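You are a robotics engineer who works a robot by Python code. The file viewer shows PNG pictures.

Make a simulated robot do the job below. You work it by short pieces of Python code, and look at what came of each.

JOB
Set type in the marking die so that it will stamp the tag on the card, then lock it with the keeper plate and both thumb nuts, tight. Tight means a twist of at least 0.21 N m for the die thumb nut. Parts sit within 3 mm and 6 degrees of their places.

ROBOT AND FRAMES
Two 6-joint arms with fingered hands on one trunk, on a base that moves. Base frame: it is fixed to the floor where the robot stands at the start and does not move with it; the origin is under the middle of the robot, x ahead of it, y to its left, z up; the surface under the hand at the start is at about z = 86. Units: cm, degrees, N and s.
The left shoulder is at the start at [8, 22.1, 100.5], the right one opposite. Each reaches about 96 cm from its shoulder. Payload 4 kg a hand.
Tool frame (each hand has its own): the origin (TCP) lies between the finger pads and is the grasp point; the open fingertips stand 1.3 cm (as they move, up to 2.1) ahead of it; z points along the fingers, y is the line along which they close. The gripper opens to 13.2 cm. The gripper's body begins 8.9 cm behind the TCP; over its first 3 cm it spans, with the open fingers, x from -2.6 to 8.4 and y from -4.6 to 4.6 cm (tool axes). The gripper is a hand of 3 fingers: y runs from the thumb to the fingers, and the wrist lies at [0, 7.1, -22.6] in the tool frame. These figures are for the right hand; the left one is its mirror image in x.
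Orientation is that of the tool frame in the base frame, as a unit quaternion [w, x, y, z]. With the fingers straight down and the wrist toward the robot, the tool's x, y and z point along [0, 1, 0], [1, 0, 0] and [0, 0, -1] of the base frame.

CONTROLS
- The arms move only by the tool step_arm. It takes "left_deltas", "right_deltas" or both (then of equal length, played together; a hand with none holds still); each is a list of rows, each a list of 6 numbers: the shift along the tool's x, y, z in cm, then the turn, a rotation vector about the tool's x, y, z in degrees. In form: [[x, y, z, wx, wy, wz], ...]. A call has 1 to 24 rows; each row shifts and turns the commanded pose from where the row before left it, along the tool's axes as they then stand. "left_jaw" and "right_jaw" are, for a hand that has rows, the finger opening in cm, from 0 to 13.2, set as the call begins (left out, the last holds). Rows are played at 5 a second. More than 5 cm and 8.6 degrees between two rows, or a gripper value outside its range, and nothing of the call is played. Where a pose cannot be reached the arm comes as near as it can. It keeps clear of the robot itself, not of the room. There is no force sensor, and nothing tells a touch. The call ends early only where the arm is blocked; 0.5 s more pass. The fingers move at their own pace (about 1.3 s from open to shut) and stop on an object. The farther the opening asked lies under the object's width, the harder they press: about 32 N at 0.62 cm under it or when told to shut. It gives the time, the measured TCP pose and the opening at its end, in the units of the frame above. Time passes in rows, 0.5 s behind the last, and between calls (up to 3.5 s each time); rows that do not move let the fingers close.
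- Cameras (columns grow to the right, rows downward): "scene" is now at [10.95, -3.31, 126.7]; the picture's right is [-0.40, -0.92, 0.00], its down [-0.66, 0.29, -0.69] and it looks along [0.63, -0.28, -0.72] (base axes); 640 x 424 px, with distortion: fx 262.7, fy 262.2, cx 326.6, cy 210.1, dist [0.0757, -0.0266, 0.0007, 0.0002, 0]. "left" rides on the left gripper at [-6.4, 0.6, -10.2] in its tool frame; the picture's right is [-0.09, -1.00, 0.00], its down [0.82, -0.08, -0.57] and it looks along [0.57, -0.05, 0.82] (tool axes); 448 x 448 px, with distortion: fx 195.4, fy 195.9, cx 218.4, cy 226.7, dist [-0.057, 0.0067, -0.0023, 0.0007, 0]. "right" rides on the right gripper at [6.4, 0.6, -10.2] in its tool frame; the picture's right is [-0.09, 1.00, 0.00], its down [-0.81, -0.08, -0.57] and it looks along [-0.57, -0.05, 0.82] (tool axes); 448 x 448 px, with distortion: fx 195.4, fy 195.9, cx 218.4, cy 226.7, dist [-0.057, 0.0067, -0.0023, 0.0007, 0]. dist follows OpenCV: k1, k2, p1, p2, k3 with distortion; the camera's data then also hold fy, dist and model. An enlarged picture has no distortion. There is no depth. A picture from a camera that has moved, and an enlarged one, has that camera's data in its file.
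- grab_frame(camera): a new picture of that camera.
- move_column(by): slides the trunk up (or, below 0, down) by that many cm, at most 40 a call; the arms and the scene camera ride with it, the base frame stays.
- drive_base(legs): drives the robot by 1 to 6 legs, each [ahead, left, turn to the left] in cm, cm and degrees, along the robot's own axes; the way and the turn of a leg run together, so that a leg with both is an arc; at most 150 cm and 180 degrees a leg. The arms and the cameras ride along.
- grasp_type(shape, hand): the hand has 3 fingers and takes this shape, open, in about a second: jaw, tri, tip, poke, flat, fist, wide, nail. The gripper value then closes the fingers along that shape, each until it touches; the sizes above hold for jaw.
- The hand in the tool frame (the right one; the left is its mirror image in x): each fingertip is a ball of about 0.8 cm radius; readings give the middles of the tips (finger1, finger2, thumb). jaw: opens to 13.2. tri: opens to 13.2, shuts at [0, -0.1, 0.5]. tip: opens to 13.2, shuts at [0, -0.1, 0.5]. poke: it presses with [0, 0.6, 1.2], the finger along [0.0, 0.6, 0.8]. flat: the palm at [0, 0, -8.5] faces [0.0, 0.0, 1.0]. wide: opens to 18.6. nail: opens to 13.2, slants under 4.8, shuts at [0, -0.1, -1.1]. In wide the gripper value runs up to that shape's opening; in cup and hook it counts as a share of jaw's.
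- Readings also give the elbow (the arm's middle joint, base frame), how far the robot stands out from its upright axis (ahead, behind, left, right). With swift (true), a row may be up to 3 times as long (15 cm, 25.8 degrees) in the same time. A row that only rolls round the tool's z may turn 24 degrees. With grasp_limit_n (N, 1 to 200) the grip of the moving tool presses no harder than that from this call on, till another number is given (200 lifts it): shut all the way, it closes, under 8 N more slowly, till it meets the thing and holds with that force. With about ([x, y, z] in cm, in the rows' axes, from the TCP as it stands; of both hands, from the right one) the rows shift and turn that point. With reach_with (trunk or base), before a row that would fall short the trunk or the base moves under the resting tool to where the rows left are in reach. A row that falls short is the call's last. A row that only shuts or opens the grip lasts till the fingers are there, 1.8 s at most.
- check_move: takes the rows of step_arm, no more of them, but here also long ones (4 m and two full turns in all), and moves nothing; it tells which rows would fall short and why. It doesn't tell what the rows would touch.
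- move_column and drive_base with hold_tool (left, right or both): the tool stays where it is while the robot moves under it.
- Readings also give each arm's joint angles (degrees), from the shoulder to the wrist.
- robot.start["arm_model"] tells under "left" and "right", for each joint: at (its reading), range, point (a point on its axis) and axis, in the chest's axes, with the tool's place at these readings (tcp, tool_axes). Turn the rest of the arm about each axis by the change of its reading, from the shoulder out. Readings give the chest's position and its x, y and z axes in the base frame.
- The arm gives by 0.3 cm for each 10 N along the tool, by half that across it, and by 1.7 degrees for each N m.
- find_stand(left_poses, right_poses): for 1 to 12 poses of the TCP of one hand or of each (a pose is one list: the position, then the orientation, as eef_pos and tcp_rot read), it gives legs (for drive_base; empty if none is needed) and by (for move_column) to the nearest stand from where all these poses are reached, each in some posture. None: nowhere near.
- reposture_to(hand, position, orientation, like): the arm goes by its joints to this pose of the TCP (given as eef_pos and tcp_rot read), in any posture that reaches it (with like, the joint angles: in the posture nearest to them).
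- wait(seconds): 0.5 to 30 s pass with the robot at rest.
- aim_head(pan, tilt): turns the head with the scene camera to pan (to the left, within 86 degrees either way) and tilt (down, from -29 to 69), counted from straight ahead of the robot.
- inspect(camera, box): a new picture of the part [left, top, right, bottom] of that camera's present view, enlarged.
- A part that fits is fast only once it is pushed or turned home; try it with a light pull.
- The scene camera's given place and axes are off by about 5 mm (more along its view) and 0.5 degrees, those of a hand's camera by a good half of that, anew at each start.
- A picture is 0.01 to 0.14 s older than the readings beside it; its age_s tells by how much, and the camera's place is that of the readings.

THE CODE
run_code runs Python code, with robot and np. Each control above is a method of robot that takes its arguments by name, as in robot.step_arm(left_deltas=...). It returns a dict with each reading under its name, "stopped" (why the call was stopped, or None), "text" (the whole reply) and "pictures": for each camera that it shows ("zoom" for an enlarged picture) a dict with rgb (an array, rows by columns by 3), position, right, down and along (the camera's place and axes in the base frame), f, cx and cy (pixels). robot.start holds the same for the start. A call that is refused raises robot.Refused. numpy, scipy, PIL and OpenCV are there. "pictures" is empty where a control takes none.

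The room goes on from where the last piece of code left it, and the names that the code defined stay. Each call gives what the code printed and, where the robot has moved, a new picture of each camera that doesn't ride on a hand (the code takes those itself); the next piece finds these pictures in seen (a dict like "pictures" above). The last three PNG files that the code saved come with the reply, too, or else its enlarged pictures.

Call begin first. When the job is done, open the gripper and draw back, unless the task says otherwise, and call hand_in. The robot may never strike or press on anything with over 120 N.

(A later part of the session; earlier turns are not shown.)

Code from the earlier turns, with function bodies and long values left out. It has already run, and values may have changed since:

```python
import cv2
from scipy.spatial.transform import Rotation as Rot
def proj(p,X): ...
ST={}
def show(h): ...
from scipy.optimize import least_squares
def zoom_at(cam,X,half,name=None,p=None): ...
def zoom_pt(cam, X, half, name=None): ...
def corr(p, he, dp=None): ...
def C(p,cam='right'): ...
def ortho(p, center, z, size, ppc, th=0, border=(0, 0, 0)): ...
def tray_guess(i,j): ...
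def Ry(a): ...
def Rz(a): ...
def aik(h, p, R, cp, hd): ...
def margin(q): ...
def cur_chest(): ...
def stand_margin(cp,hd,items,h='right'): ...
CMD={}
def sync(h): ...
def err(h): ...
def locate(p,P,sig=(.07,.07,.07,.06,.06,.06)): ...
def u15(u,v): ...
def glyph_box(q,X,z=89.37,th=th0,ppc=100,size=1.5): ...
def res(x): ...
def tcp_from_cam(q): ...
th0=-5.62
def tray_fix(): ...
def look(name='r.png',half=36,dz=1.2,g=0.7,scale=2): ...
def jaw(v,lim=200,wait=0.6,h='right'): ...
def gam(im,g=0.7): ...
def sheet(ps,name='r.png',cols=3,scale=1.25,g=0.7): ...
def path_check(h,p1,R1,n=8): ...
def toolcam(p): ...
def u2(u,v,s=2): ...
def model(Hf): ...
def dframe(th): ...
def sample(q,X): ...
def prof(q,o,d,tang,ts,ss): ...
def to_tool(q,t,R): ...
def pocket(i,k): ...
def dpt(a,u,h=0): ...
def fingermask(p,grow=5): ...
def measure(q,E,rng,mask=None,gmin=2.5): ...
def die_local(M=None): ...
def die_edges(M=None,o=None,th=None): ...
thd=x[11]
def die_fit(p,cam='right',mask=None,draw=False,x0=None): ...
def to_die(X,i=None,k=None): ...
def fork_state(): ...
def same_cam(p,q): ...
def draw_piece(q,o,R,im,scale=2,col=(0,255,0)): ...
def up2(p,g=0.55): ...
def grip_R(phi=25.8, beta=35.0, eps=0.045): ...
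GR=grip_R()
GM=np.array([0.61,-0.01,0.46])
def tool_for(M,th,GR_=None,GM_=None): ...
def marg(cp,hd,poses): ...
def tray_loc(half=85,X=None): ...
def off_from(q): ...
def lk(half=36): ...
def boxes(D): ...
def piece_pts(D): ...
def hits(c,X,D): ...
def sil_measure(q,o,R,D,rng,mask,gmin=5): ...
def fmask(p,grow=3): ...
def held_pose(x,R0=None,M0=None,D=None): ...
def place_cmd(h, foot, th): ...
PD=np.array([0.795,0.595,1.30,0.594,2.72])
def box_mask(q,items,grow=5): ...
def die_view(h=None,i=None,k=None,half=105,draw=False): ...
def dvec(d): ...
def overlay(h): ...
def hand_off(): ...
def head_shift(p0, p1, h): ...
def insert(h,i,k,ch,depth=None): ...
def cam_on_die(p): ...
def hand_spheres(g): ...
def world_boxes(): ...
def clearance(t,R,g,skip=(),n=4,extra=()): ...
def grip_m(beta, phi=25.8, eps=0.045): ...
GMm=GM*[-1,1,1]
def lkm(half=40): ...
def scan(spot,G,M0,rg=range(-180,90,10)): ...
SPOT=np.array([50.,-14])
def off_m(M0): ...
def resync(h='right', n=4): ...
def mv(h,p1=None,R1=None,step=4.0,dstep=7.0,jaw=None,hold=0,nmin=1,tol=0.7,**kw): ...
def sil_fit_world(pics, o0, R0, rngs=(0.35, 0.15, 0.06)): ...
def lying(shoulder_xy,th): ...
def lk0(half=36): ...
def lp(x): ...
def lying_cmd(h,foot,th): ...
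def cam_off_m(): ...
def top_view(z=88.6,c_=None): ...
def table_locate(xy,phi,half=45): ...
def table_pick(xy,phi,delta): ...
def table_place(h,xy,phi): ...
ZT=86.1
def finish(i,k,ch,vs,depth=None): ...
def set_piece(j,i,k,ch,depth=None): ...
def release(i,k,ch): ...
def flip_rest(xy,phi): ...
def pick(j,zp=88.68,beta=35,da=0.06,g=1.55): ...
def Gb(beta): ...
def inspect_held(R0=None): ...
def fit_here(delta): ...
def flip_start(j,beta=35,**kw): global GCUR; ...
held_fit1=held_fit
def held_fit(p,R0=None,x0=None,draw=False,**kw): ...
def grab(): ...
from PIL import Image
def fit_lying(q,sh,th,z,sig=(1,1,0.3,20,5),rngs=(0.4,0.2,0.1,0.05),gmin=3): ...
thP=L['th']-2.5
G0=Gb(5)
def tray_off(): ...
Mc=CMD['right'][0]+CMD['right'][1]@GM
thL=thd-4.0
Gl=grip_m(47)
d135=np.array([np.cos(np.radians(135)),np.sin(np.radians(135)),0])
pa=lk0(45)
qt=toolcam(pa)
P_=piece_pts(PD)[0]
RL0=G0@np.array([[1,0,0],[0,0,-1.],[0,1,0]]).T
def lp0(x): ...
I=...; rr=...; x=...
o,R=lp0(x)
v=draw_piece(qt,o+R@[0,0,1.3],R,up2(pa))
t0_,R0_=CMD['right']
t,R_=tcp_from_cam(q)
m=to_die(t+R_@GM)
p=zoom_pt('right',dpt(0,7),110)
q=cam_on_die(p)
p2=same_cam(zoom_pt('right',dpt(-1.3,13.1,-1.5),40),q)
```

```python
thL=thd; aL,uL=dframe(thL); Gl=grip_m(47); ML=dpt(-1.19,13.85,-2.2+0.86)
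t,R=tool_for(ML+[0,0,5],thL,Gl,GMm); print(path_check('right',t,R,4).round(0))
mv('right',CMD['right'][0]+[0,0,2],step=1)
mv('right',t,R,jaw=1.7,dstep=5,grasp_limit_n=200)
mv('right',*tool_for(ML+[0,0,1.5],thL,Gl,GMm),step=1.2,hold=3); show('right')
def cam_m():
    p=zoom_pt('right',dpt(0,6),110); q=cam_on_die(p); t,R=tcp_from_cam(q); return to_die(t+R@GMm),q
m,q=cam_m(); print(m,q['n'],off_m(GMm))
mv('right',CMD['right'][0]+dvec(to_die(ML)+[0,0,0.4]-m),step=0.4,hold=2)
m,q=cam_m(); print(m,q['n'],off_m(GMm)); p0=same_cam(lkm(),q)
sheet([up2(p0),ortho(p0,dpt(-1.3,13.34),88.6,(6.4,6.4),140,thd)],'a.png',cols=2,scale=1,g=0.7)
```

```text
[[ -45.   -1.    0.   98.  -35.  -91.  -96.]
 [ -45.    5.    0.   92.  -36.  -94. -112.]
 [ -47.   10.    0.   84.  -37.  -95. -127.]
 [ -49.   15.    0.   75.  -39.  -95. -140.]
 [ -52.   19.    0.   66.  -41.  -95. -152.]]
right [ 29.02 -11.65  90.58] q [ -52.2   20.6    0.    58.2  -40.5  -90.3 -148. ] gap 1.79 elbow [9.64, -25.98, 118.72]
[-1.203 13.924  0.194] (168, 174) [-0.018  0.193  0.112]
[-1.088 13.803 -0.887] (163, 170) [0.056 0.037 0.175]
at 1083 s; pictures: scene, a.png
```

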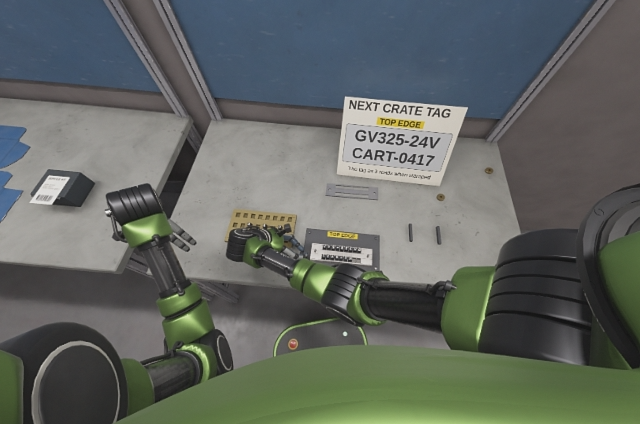

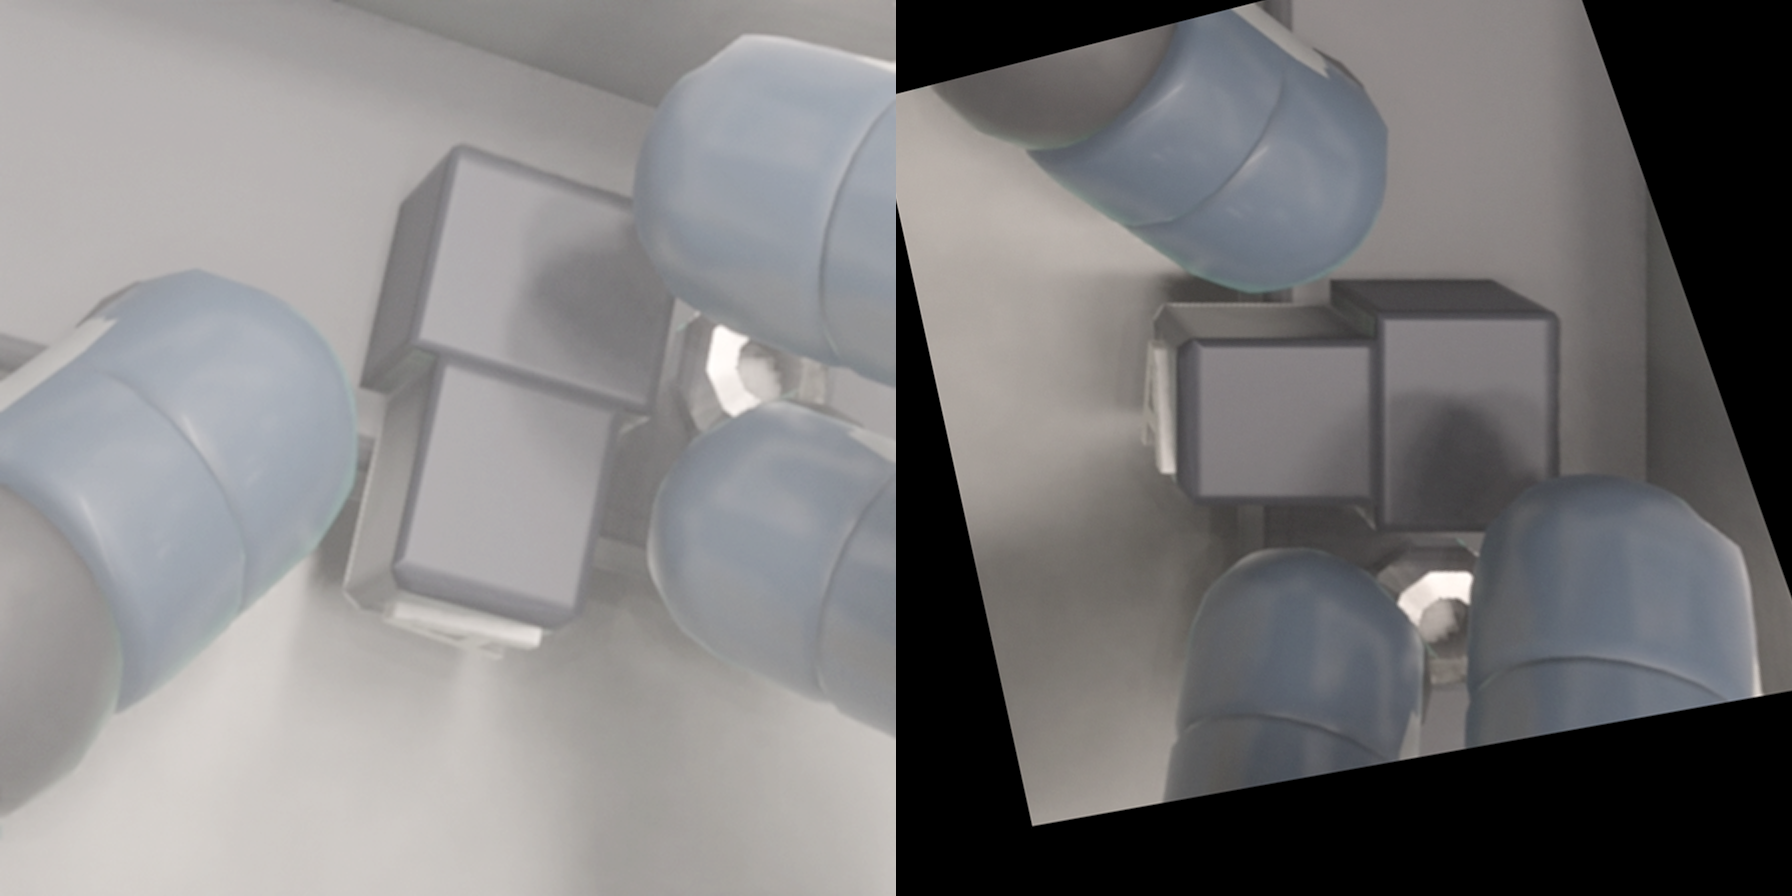

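```python
def topv():
    m,q=cam_m(); p0=same_cam(lkm(),q); return ortho(p0,dpt(-1.3,13.34),88.6,(4.48,4.48),100,thd),m
mv('right',CMD['right'][0]+dvec(np.array([-1.19,13.88,-1.36])-m),step=0.15,hold=3); v0,m=topv(); print(m)
print(jaw(0.6,lim=5,wait=0.5)); v1,m=topv(); print(m)
mv('right',CMD['right'][0]+uL*0.33,step=0.1,hold=3); v2,m=topv(); print(m)
print(jaw(1.4,lim=5)); v3,m=topv(); print(m)
sheet([v0,v1,v2,v3],'a.png',cols=4,scale=1,g=0.8)
```

```text
[-1.261 13.937 -1.399]
(0.7, [[1.17, 0.73, 0.42], [-1.23, 1.1, 0.57], [0.03, -1.22, 0.31]])
[-1.265 13.927 -1.388]
[-1.28  14.217 -1.44 ]
(1.45, [[1.25, 1.38, 0.45], [-1.21, 1.51, 0.46], [-0.03, -1.64, 0.36]])
[-1.277 14.216 -1.444]
at 1090 s; pictures: scene, a.png
```

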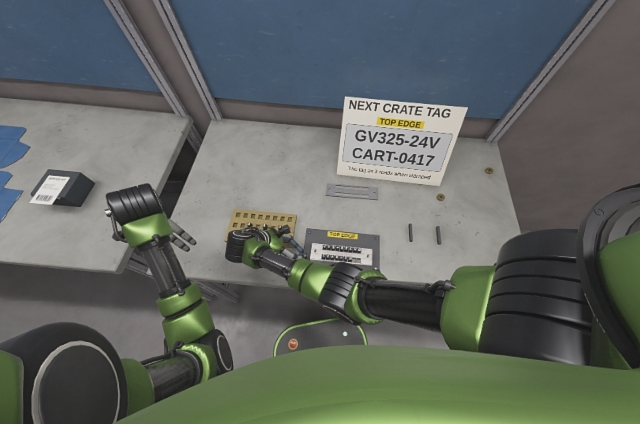

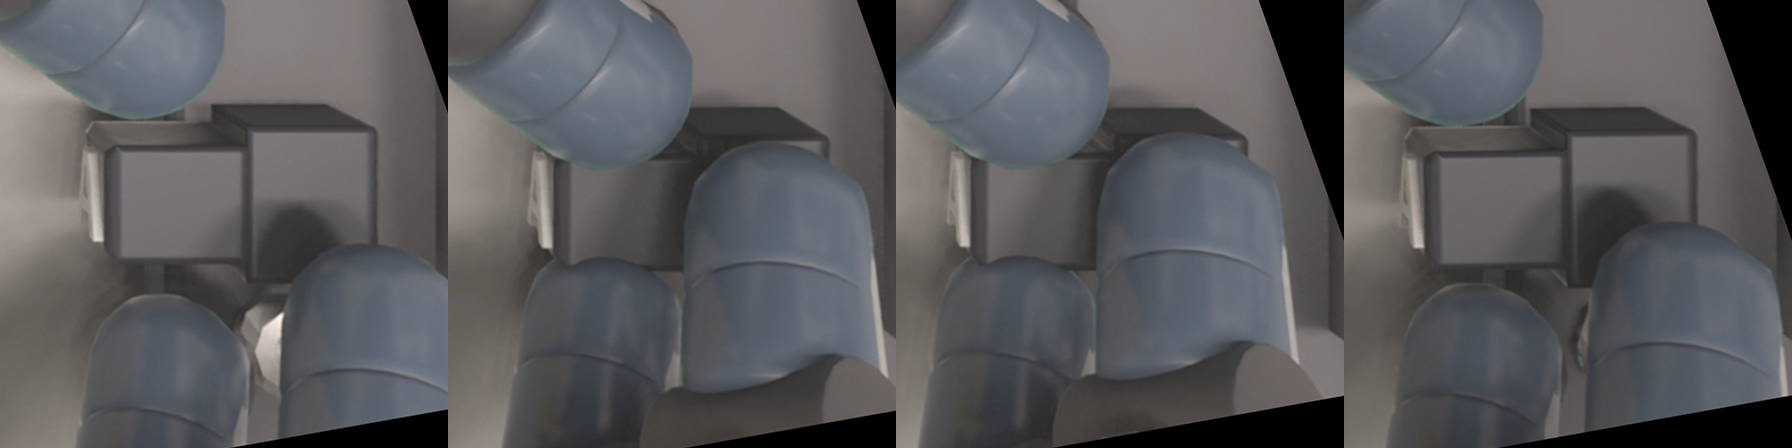

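```python
mv('right',CMD['right'][0]+dvec(np.array([-1.25,14.1,-1.5])-m),step=0.1,hold=3); v0,m=topv(); print(m)
print(jaw(0.45,lim=7,wait=0.5)); v1,m=topv(); print(m)
ps=[lkm()]
mv('right',CMD['right'][0]+[0,0,1.2],step=0.4); mv('right',CMD['right'][0]+[0,0,1.6],step=0.8,hold=1); ps.append(lkm()); print(ST['right_fingertips'])
W_=[(thL-3,45,dpt(5.3,14.1,1.4)),(thL-9,40,np.array([40,-14,90.8])),(thL-19,28,np.array([45,-15,90.4])),(thL-29,12,np.array([48,-15,90.0])),(thL-39,-5,np.r_[SPOT,89.8]),(thL-52,-20,np.r_[SPOT,89.6]),(th0-70,-35,np.r_[SPOT,89.4])]
for th_,b_,M_ in W_:
    t,R=tool_for(M_,th_,grip_m(b_),GMm); print(round(th_),round(b_),aik('right',t,R,*cur_chest())[0].round(0),clearance(t,R,0.6,n=2))
sheet([v0,v1]+ps,'a.png',cols=4,scale=1,g=0.8)
```

```text
[-1.287 14.13  -1.502]
(0.63, [[1.14, 0.5, 0.31], [-1.2, 1.1, 0.48], [-0.04, -1.14, 0.29]])
[-1.29  14.124 -1.505]
[[1.18, 0.45, 0.41], [-1.2, 1.1, 0.48], [-0.02, -1.29, 0.39]]
-9 45 [ -45.   26.    0.   53.  -41.  -85. -150.] [('thumb1', 'tray15', 2.81), ('thumb2', 'tray15', 2.81)]
-15 40 [ -38.   28.    0.   51.  -39.  -81. -148.] [('f20', 'diebase', 2.56), ('thumb0', 'diebase', 3.19)]
-25 28 [ -30.   28.    0.   54.  -34.  -76. -143.] [('thumb0', 'table', 3.39), ('f20', 'table', 3.42)]
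-35 12 [ -25.   23.    0.   63.  -30.  -69. -133.] [('thumb0', 'table', 2.97), ('f20', 'table', 3.04)]
-45 -5 [ -23.   16.    0.   71.  -31.  -61. -118.] [('f10', 'table', 2.64), ('thumb0', 'table', 2.76)]
-58 -20 [-25.   9.   0.  77. -43. -56. -92.] [('f10', 'table', 1.91), ('thumb0', 'table', 2.54)]
-76 -35 [-31.   7.   0.  73. -62. -64. -56.] [('f10', 'table', 1.24), ('f11', 'table', 1.86)]
at 1094 s; pictures: scene, a.png
```

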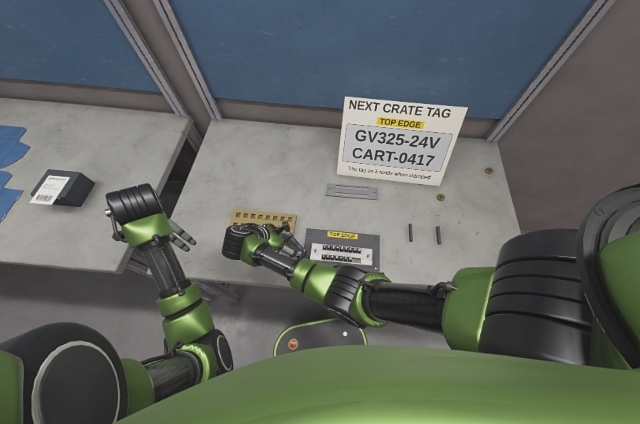

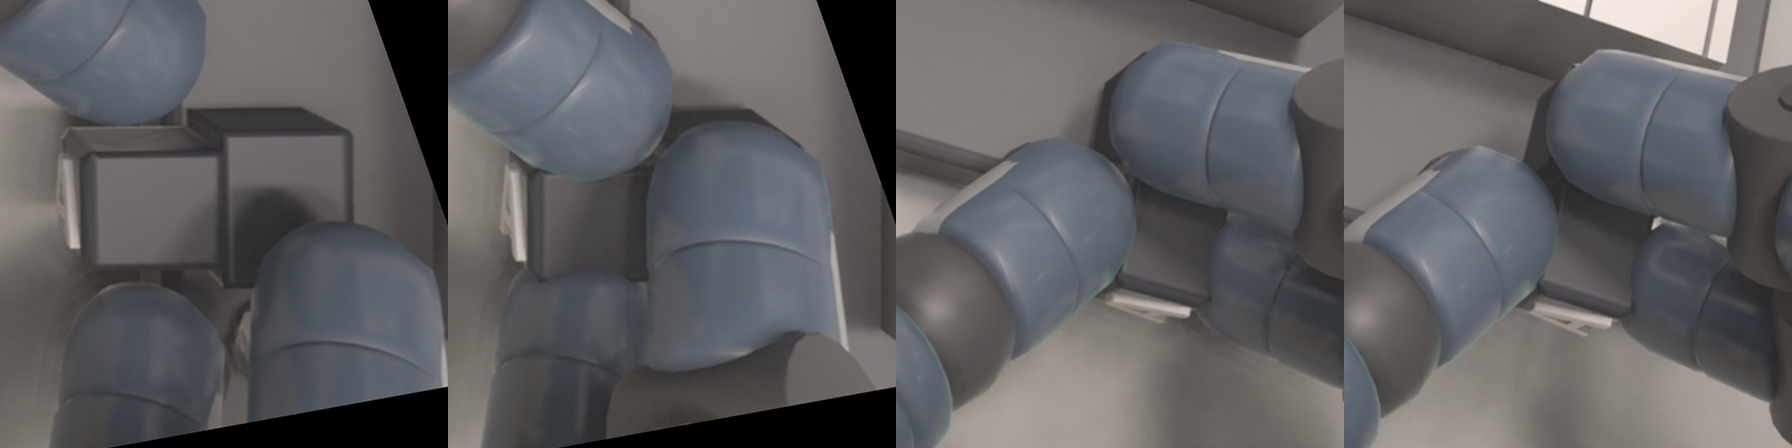

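```python
for th_,b_,M_ in W_: mv('right',*tool_for(M_,th_,grip_m(b_),GMm),step=1.5,dstep=5)
mv('right',hold=2); pa=lkm(45); print(ST['right_fingertips'],off_m(GMm))
ps=zoom_at('scene',np.r_[SPOT,88.5],14)
sheet([up2(pa),cv2.resize(ps['rgb'][:,108:532],(896,896))],'a.png',cols=2,scale=1,g=0.8)
```

```text
[[1.17, 0.81, 0.47], [-1.17, 1.02, 0.49], [0.07, -1.32, 0.52]] [ 0.187  0.077 -0.016]
at 1106 s; pictures: scene, a.png
```

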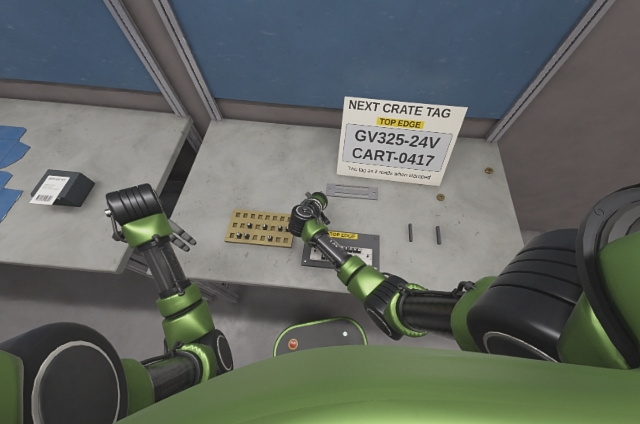

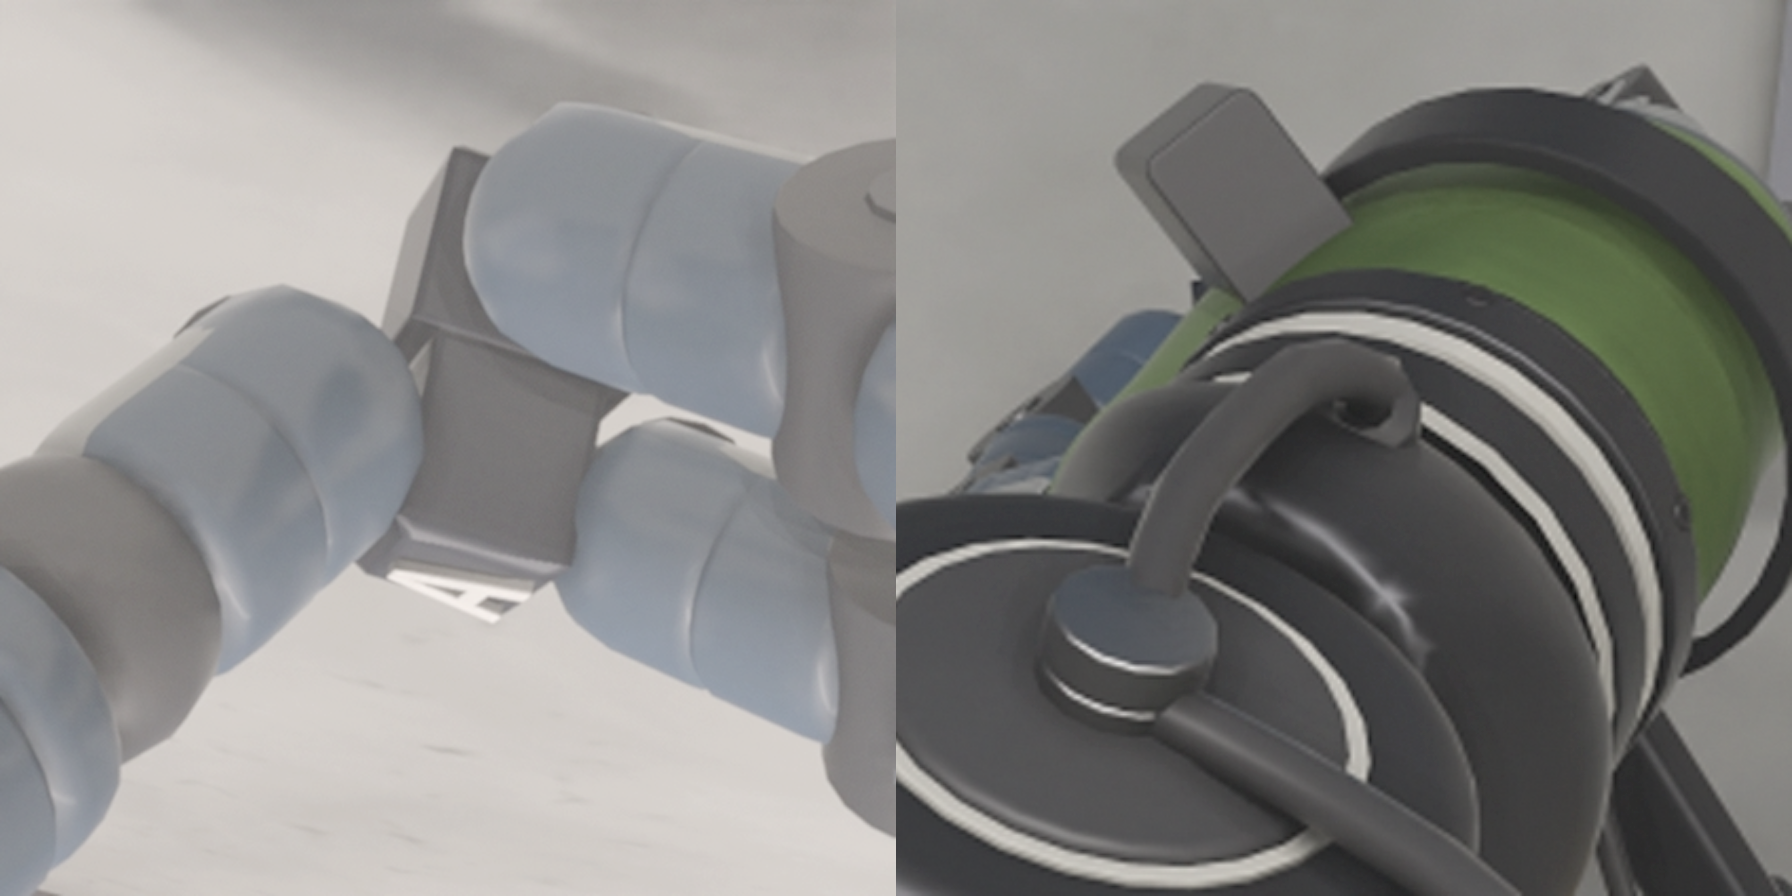

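```python
Gs=grip_m(-35); ps=[]
mv('right',*tool_for(np.r_[SPOT,ZT+2.55],th0-70,Gs,GMm),step=0.35,hold=1); e=off_m(GMm); print(e); ps.append(lkm())
mv('right',*tool_for(np.r_[SPOT,ZT+2.2],th0-70,Gs,GMm),step=0.1,hold=2); print(off_m(GMm)); ps.append(lkm())
print(jaw(1.1,lim=7)); ps.append(lkm()); print(jaw(2.0,lim=7)); 
mv('right',CMD['right'][0]+[0,0,3.5],step=0.7,hold=1); ps.append(zoom_pt('right',np.r_[SPOT,ZT+1.4],45))
sheet(ps,'a.png',cols=4,scale=1,g=0.8)
```

```text
[-0.053  0.207  0.024]
[-0.003  0.097 -0.076]
(0.93, [[1.24, 1.31, 0.52], [-1.18, 1.4, 0.64], [0.02, -1.53, 0.52]])
(2.12, [[1.2, 1.83, 0.55], [-1.18, 1.83, 0.47], [-0.01, -1.83, 0.35]])
at 1112 s; pictures: scene, a.png
```

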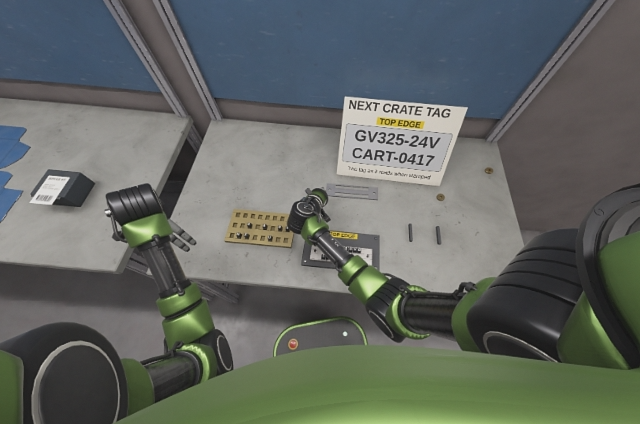

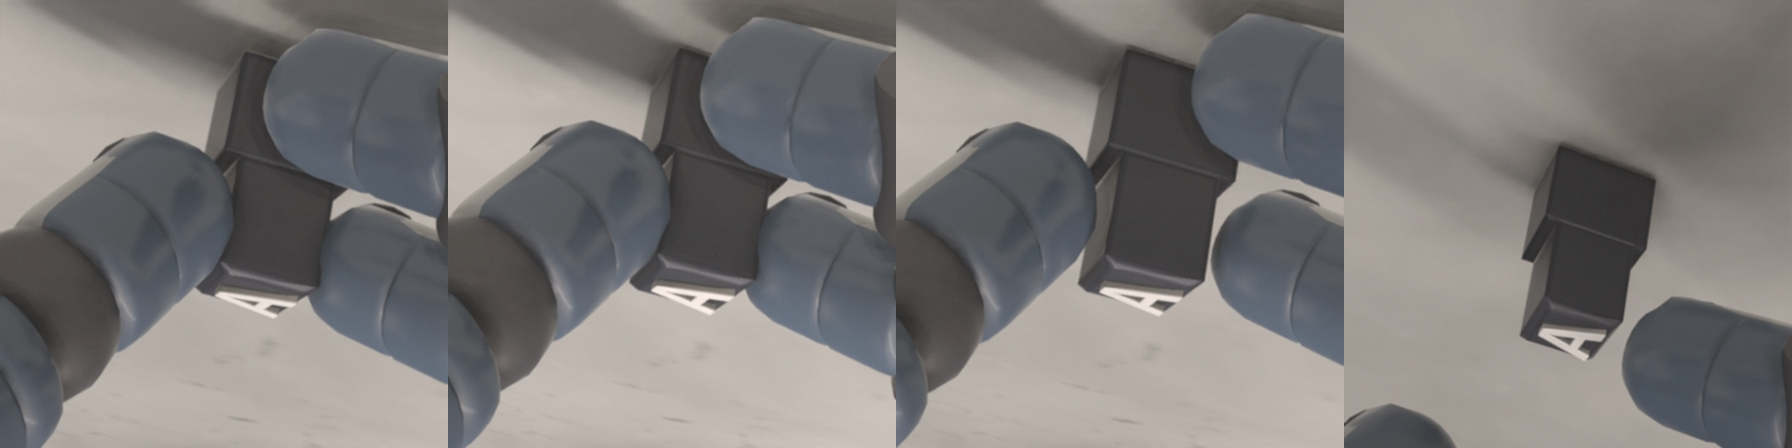

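```python
def grab():
    g=jaw(0.35,lim=7,wait=0.7); print('grab',g)
GCUR=GR
mv('right',CMD['right'][0]+[0,0,1.5])
mv('right',*tool_for(np.r_[SPOT,94],th0-70),dstep=5)
vs=table_pick(np.array(SPOT),th0-70,0); h=fit_here(0); vs.append(h['viz']); sheet(vs,'a.png',cols=4,scale=0.5,g=1)
```

```text
locate [ 50.392 -13.972  86.143] -73.9 [-0.011  0.002  0.029] (48, 0.5)
locate [ 50.531 -13.979  85.896] -73.9 [ 0.179 -0.058 -0.14 ] (50, 1.14)
grab (0.74, [[1.13, 1.24, 0.51], [-1.23, 0.57, 0.28], [0.04, -0.99, 0.3]])
held [-0.062 -0.026  0.363  0.365 -5.184  1.241] (34, 34) 0.16
at 1123 s; pictures: scene, a.png
```

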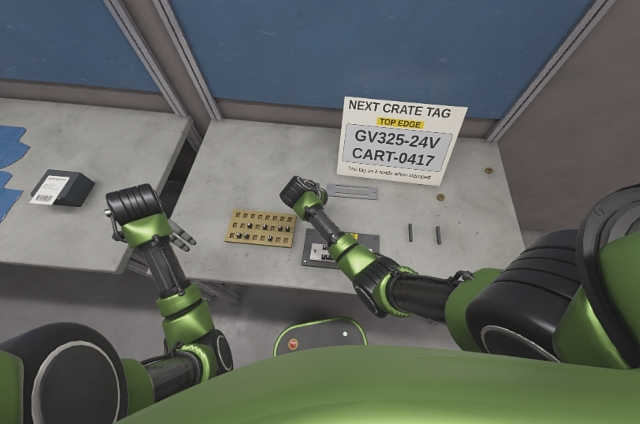

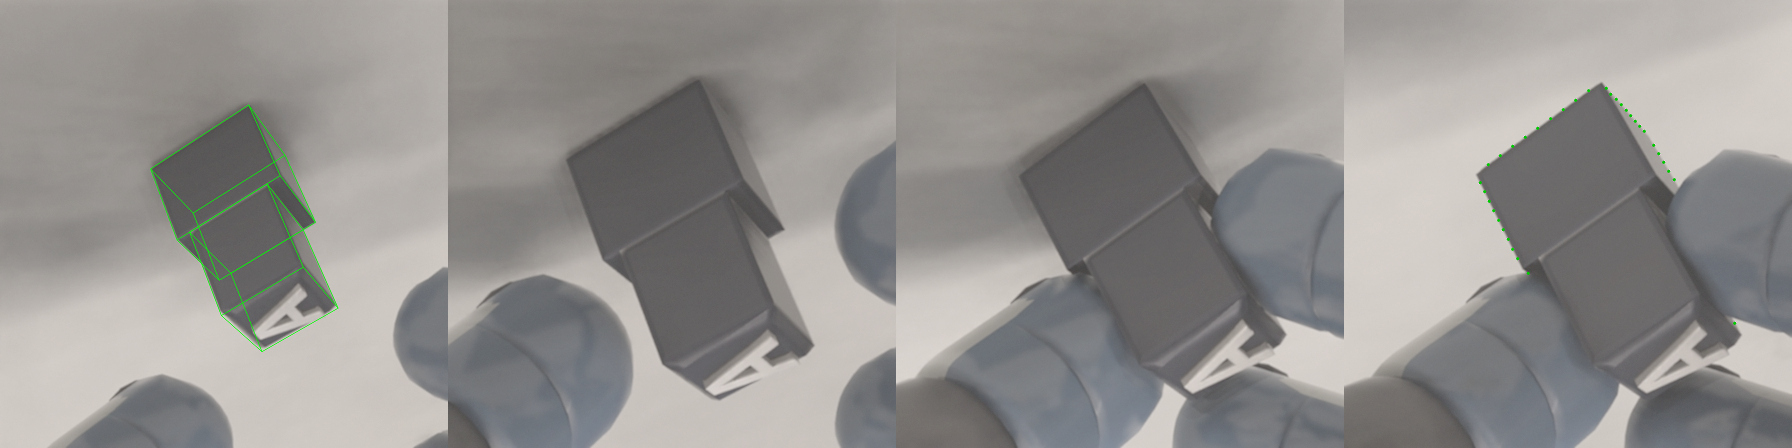

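```python
mv('right',*place_cmd(h,np.r_[SPOT,ZT+2.5],th0-25),dstep=6)
xy,phi,vs=table_place(h,SPOT,th0-25)
def table_pick2(xy,phi,delta,deep=0.62):
    th=phi-delta; Mt=np.r_[xy,ZT+PD[4]-deep]
    mv('right',*tool_for(Mt+[0,0,3.6],th),jaw=1.9,grasp_limit_n=200,hold=2)
    o,phi,e,nn,v=table_locate(xy,phi); print('locate',o,round(phi,1),e,nn)
    th=phi-delta; Mt=o+[0,0,PD[4]-deep]
    mv('right',*tool_for(Mt+[0,0,1.7]-e,th),step=1,hold=2)
    o2,phi2,e2,nn,v=table_locate(o[:2],phi); print('locate',o2,round(phi2,1),e2,nn)
    if nn[0]>=20 and nn[1]<0.7: o,phi,e=o2,phi2,e2
    th=phi-delta; Mt=o+[0,0,PD[4]-deep]
    mv('right',*tool_for(Mt-e,th),step=0.5,hold=2); pa=lk()
    hh=held_fit(pa,R0=GCUR@Rz(np.radians(delta%180))); print('before closing',hh['x'],hh['n'],hh['rms'])
    return [v,up2(pa)],hh
v,hh=table_pick2(xy,phi,0); sheet(vs+v,'a.png',cols=3,scale=0.6,g=1)
```

```text
shift [-10   2] [0.107 0.058 0.024]
[-0.073  0.197 -0.023]
stands [ 50.196 -13.758  85.675] -33.5 (51, 1.3)
locate [ 49.897 -13.913  86.044] -31.1 [-0.067  0.207 -0.033] (45, 0.89)
locate [ 50.009 -13.838  85.985] -30.7 [ 0.061  0.221 -0.088] (48, 1.4)
before closing [-0.012  0.225  0.067 -2.303  0.437 -8.353] (43, 50) 0.7679070624102096
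at 1134 s; pictures: scene, a.png
```

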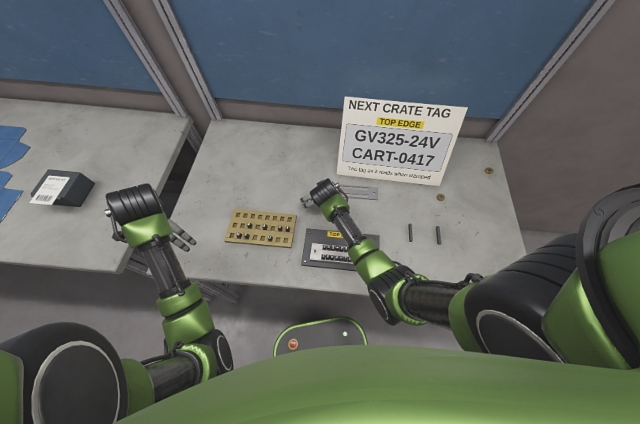

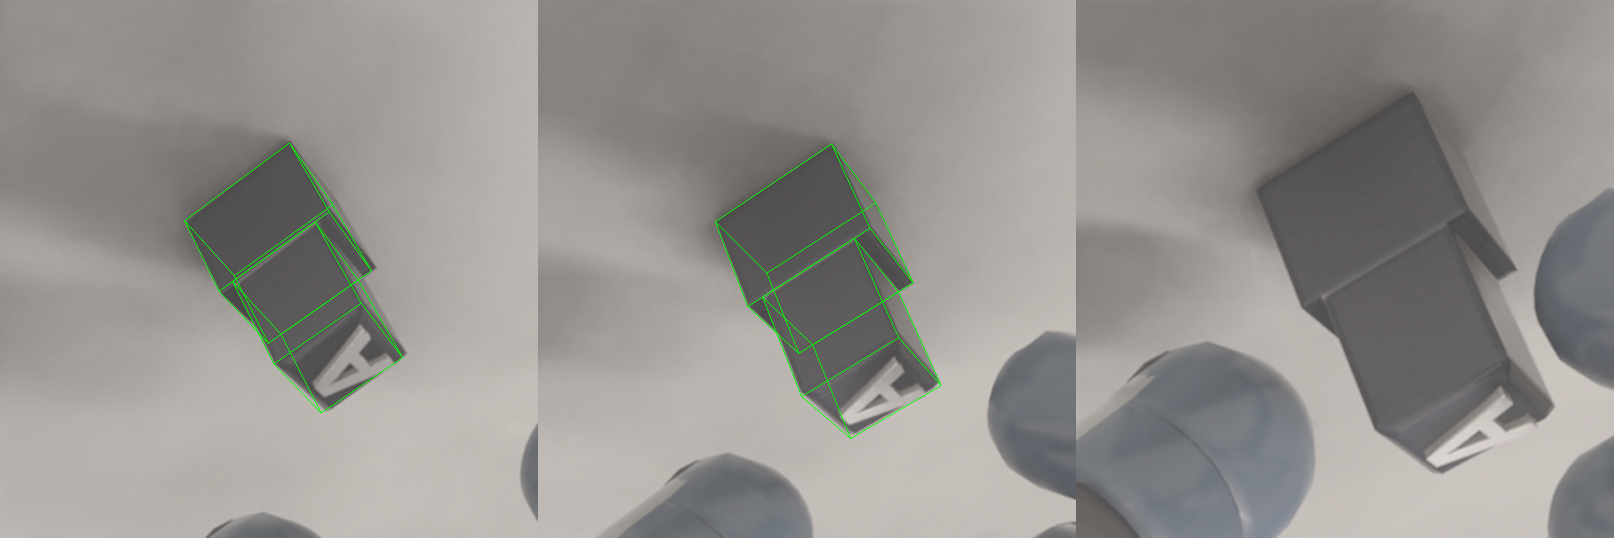

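```python
pa=lk()
for w in (0.0,0.3):
    hh=held_fit1(pa,GR,np.array([0,0.05,w,0,0,0.]),True,rngs=(0.25,0.15,0.08,0.04),sig=(.3,.3,.3,0.3,0.3,1.0)); print(hh['x'],hh['n'],hh['rms'])
Image.fromarray(draw_piece(toolcam(pa),hh['o']+hh['R']@[0,0,1.3],hh['R'],hh['viz'])).save('a.png')
```

```text
[-0.042  0.137  0.099  0.019 -0.156 -8.17 ] (39, 50) 0.8433928782118594
[-0.033  0.157  0.13  -0.031 -0.007 -8.217] (36, 46) 0.742338461879436
at 1134 s; pictures: a.png
```

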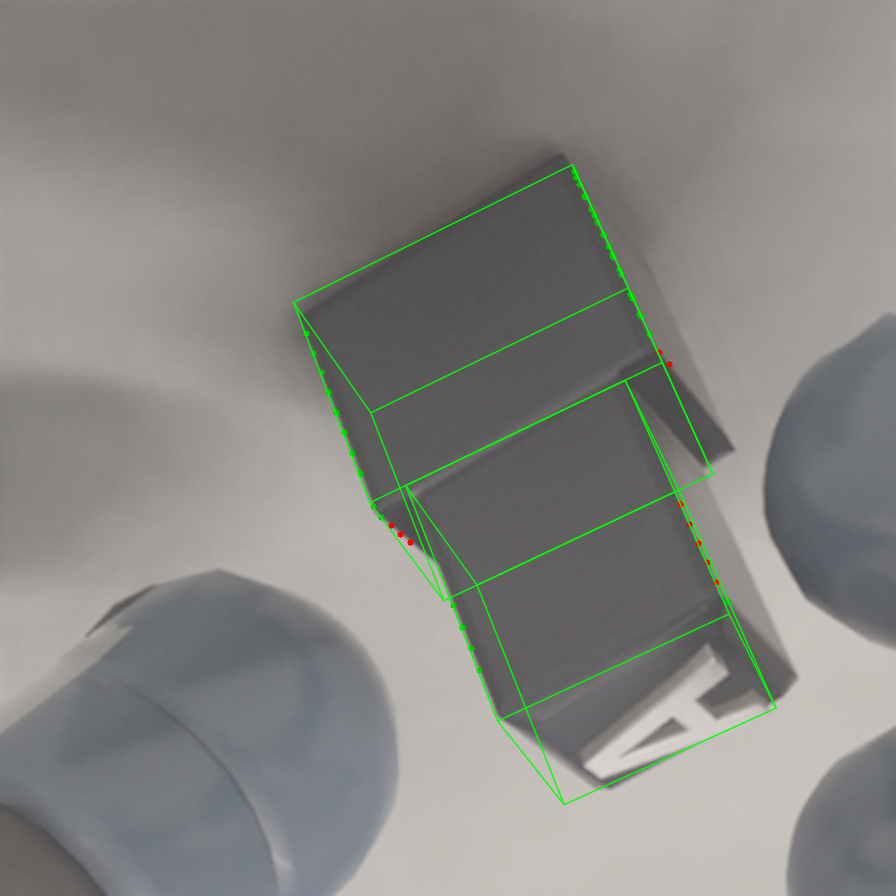

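```python
qt=toolcam(pa)
Pm=np.array([[.795,-.595,0],[-.795,-.595,0],[.795,-.595,1.3],[-.795,.595,1.3],[.594,-.594,2.62],[-.594,.594,2.62]])
Um=(np.array([[297,316],[565,150],[374,510],[736,450],[500,718],[799,678]])-0.5)/2
def rr(x):
    o,R=held_pose(np.r_[x[:3],0,0,x[3]],GR); return (proj(qt,Pm@R.T+o)-Um).ravel()
s=least_squares(rr,np.zeros(4)); print(s.x,s.fun.round(1))
Rw=CMD['right'][1]@GR
d=s.x[:3]-np.array([0,0.02,0.03]); d=np.clip(d,-0.3,0.3)
mv('right',CMD['right'][0]+Rw@d,step=0.15,hold=3); pa=lk()
grab(); pb=lk()
mv('right',CMD['right'][0]+[0,0,0.6],step=0.3); mv('right',CMD['right'][0]+[0,0,2.6],step=1,hold=2)
h=fit_here(0); sheet([up2(pa),up2(pb),h['viz']],'a.png',cols=3,scale=0.6,g=1)
```

```text
[-0.146  0.005  0.234  0.071] [ 1.1 -2.1 -0.8 -0.2  1.1  1.9  0.3  0.2 -1.  -0.1 -0.7  0.3]
grab (0.72, [[1.17, 1.28, 0.47], [-1.25, 0.72, 0.28], [-0.01, -0.98, 0.31]])
held [-0.08   0.117  0.003  3.187 -5.71  -0.158] (25, 35) 1.08
held [-0.103  0.073  0.104 -0.028 -4.599  2.004] (33, 38) 0.68
held [-0.111  0.049  0.108  0.6   -4.788  1.969] (37, 38) 0.37
at 1141 s; pictures: scene, a.png
```

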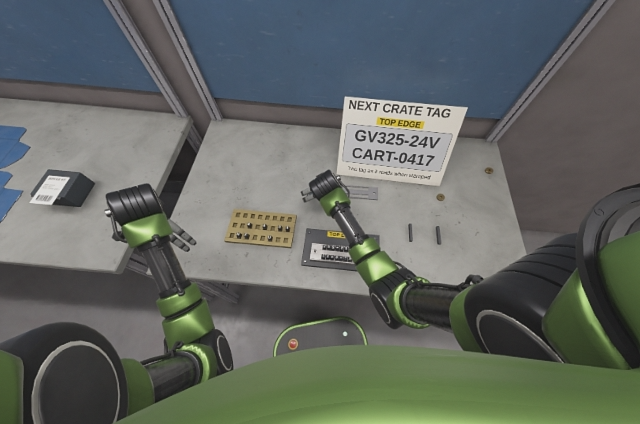

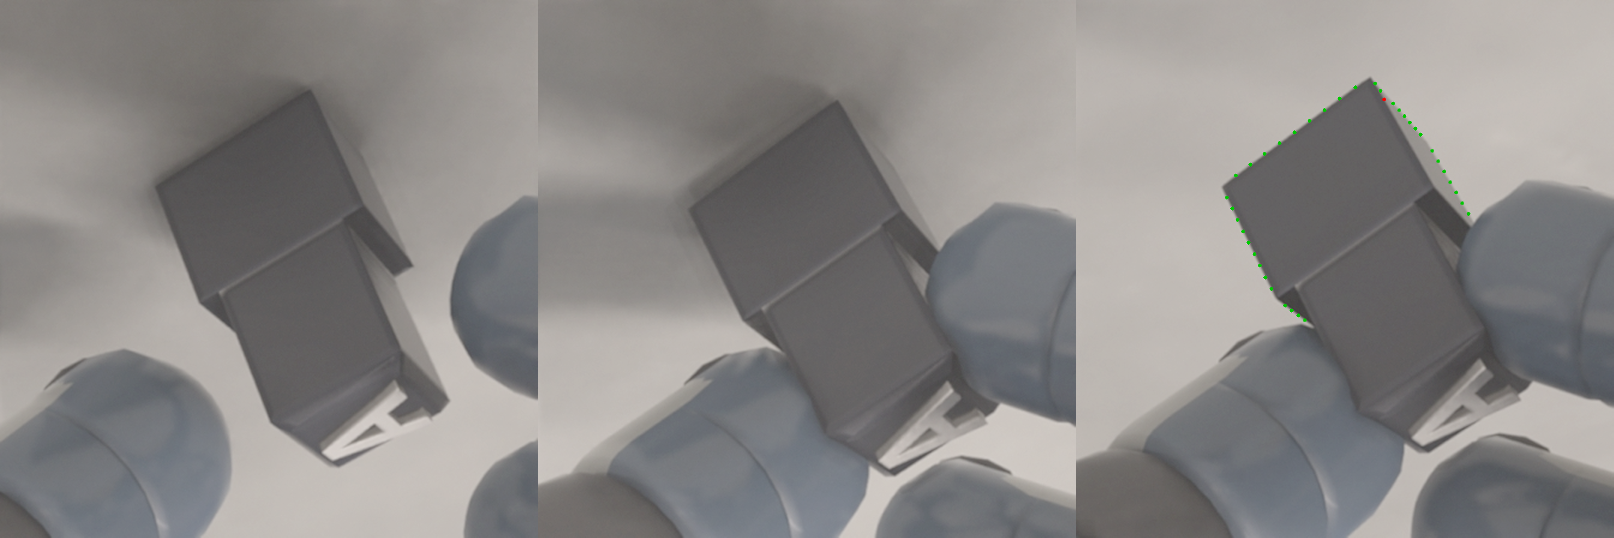

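```python
ok=finish(1,1,'A',[],depth=0.58); print(ok)
```

```text
held [-0.059  0.027  0.076  0.759 -3.106  3.061] (40, 40) 0.2 [ 1.26  0.72 -1.03]
held [-0.058  0.027  0.077  0.65  -3.079  3.034] (40, 40) 0.22 [ 1.26  0.72 -1.03]
  shift since view [-1 -1]
  above [0.042 0.003 0.156] (104, 118)
  in [ 0.06  -0.    -0.355] [-0.046 -0.012 -0.555] head shift px [0 0]
True
at 1156 s; pictures: scene, r.png
```

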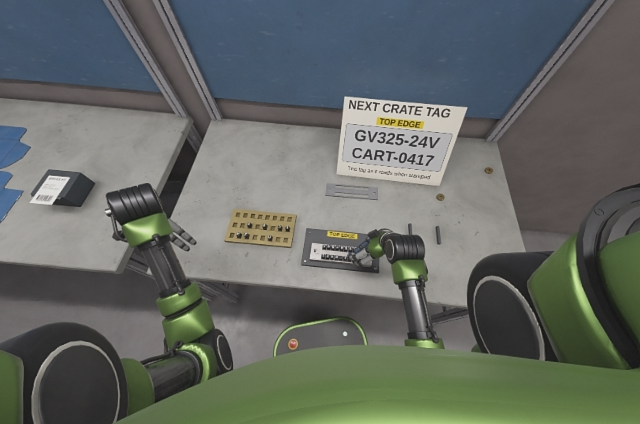

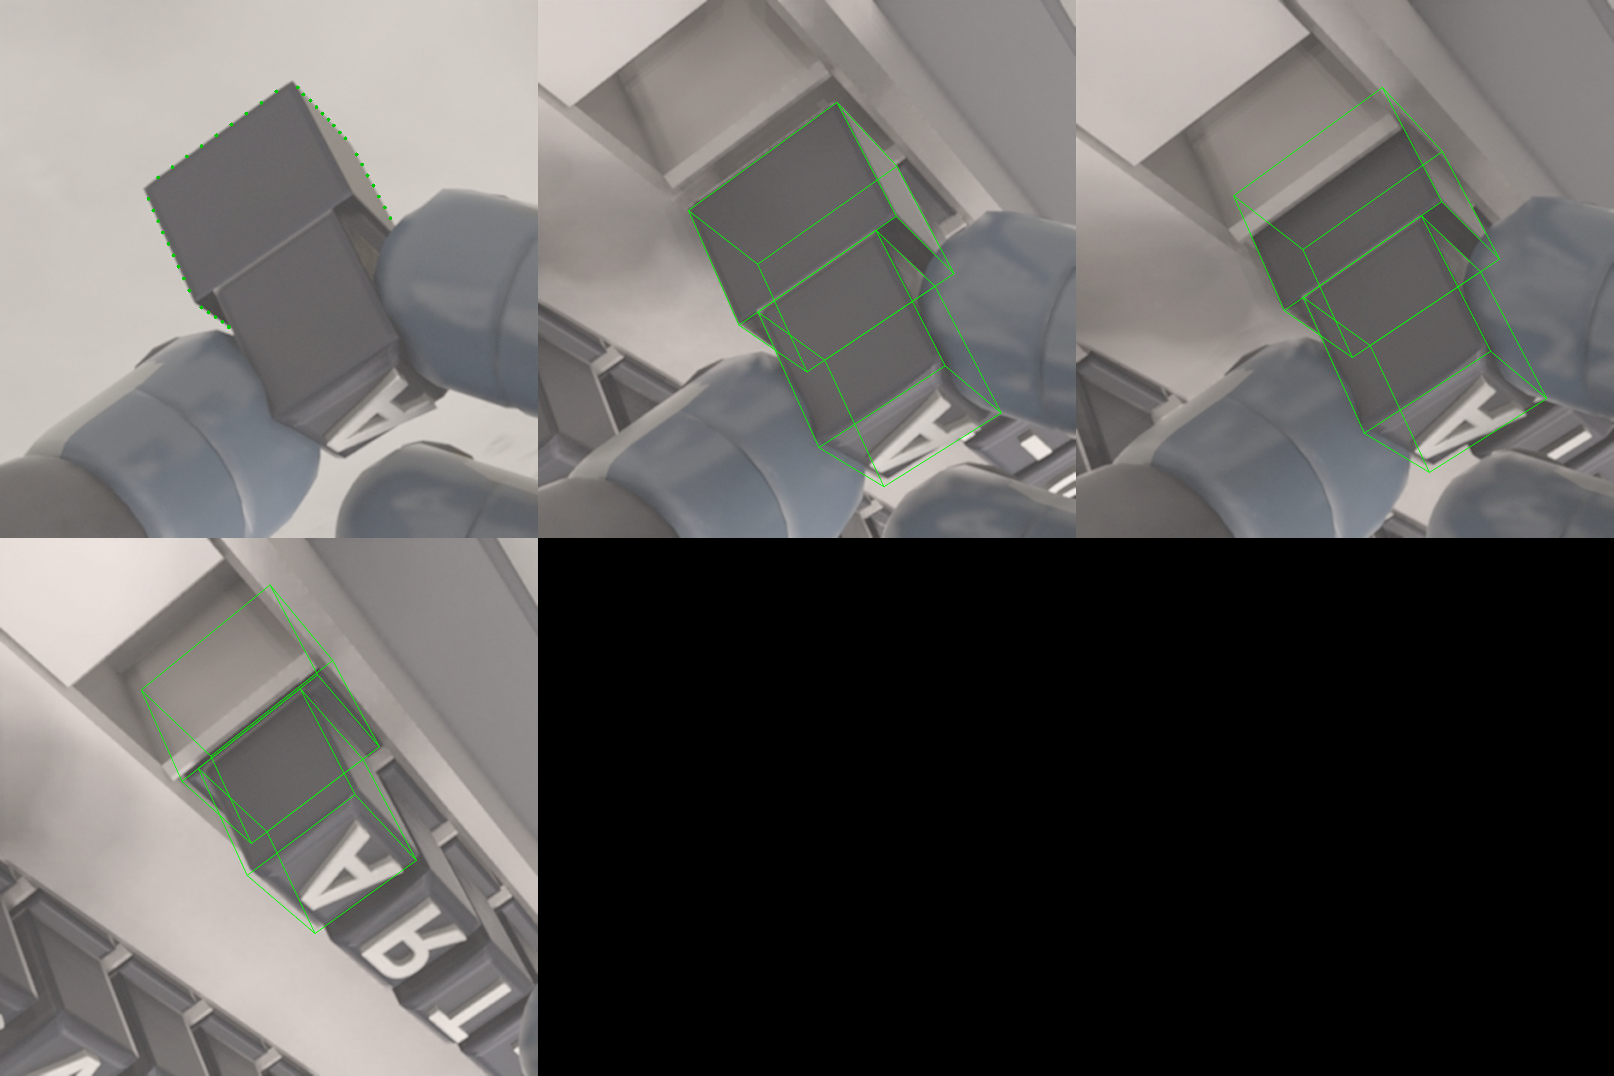

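```python
GCUR=GR
vs=pick(14,zp=88.74,da=0.0,g=1.55)
ft=np.array(ST['right_fingertips']); assert ft[0,1]-ft[2,1]>1.9, 'empty'
ok=finish(1,0,'C',vs,depth=0.58); print(ok)
```

```text
grab (0.75, [[1.18, 1.17, 0.5], [-1.2, 0.55, 0.26], [-0.04, -1.03, 0.28]])
pick 14 glyphs 3 off [ 0.096  0.112 -0.098] [[1.18, 1.17, 0.5], [-1.2, 0.55, 0.26], [-0.04, -1.03, 0.28]]
held [-0.063  0.057  0.198 -0.104 -4.164  2.419] (35, 35) 0.16 [ 1.17  0.55 -1.09]
held [-0.06   0.061  0.193 -0.087 -4.128  2.405] (35, 35) 0.17 [ 1.17  0.55 -1.09]
  shift since view [-5  1]
held [-0.1    0.057  0.192 -0.04  -4.961  1.924] (37, 37) 0.16 [ 1.17  0.44 -1.02]
held [-0.054  0.046  0.162  0.189 -5.228  1.759] (36, 36) 0.16 [ 1.04  0.44 -1.02]
held [-0.05   0.049  0.161 -0.025 -5.077  1.855] (36, 36) 0.17 [ 1.04  0.44 -1.02]
  shift since view [-8  1]
held [ 0.002  0.015  0.118 -0.264 -2.36   3.586] (36, 36) 0.12 [ 1.04  0.44 -1.1 ]
held [-0.002  0.007  0.13  -0.36  -2.329  3.568] (36, 36) 0.11 [ 1.04  0.44 -1.1 ]
  shift since view [-1 -1]
  above [0.048 0.017 0.138] (96, 103)
  in [-0.071 -0.045 -0.34 ] [ 0.025  0.004 -0.624] head shift px [0 0]
True
at 1203 s; pictures: scene, r.png
```

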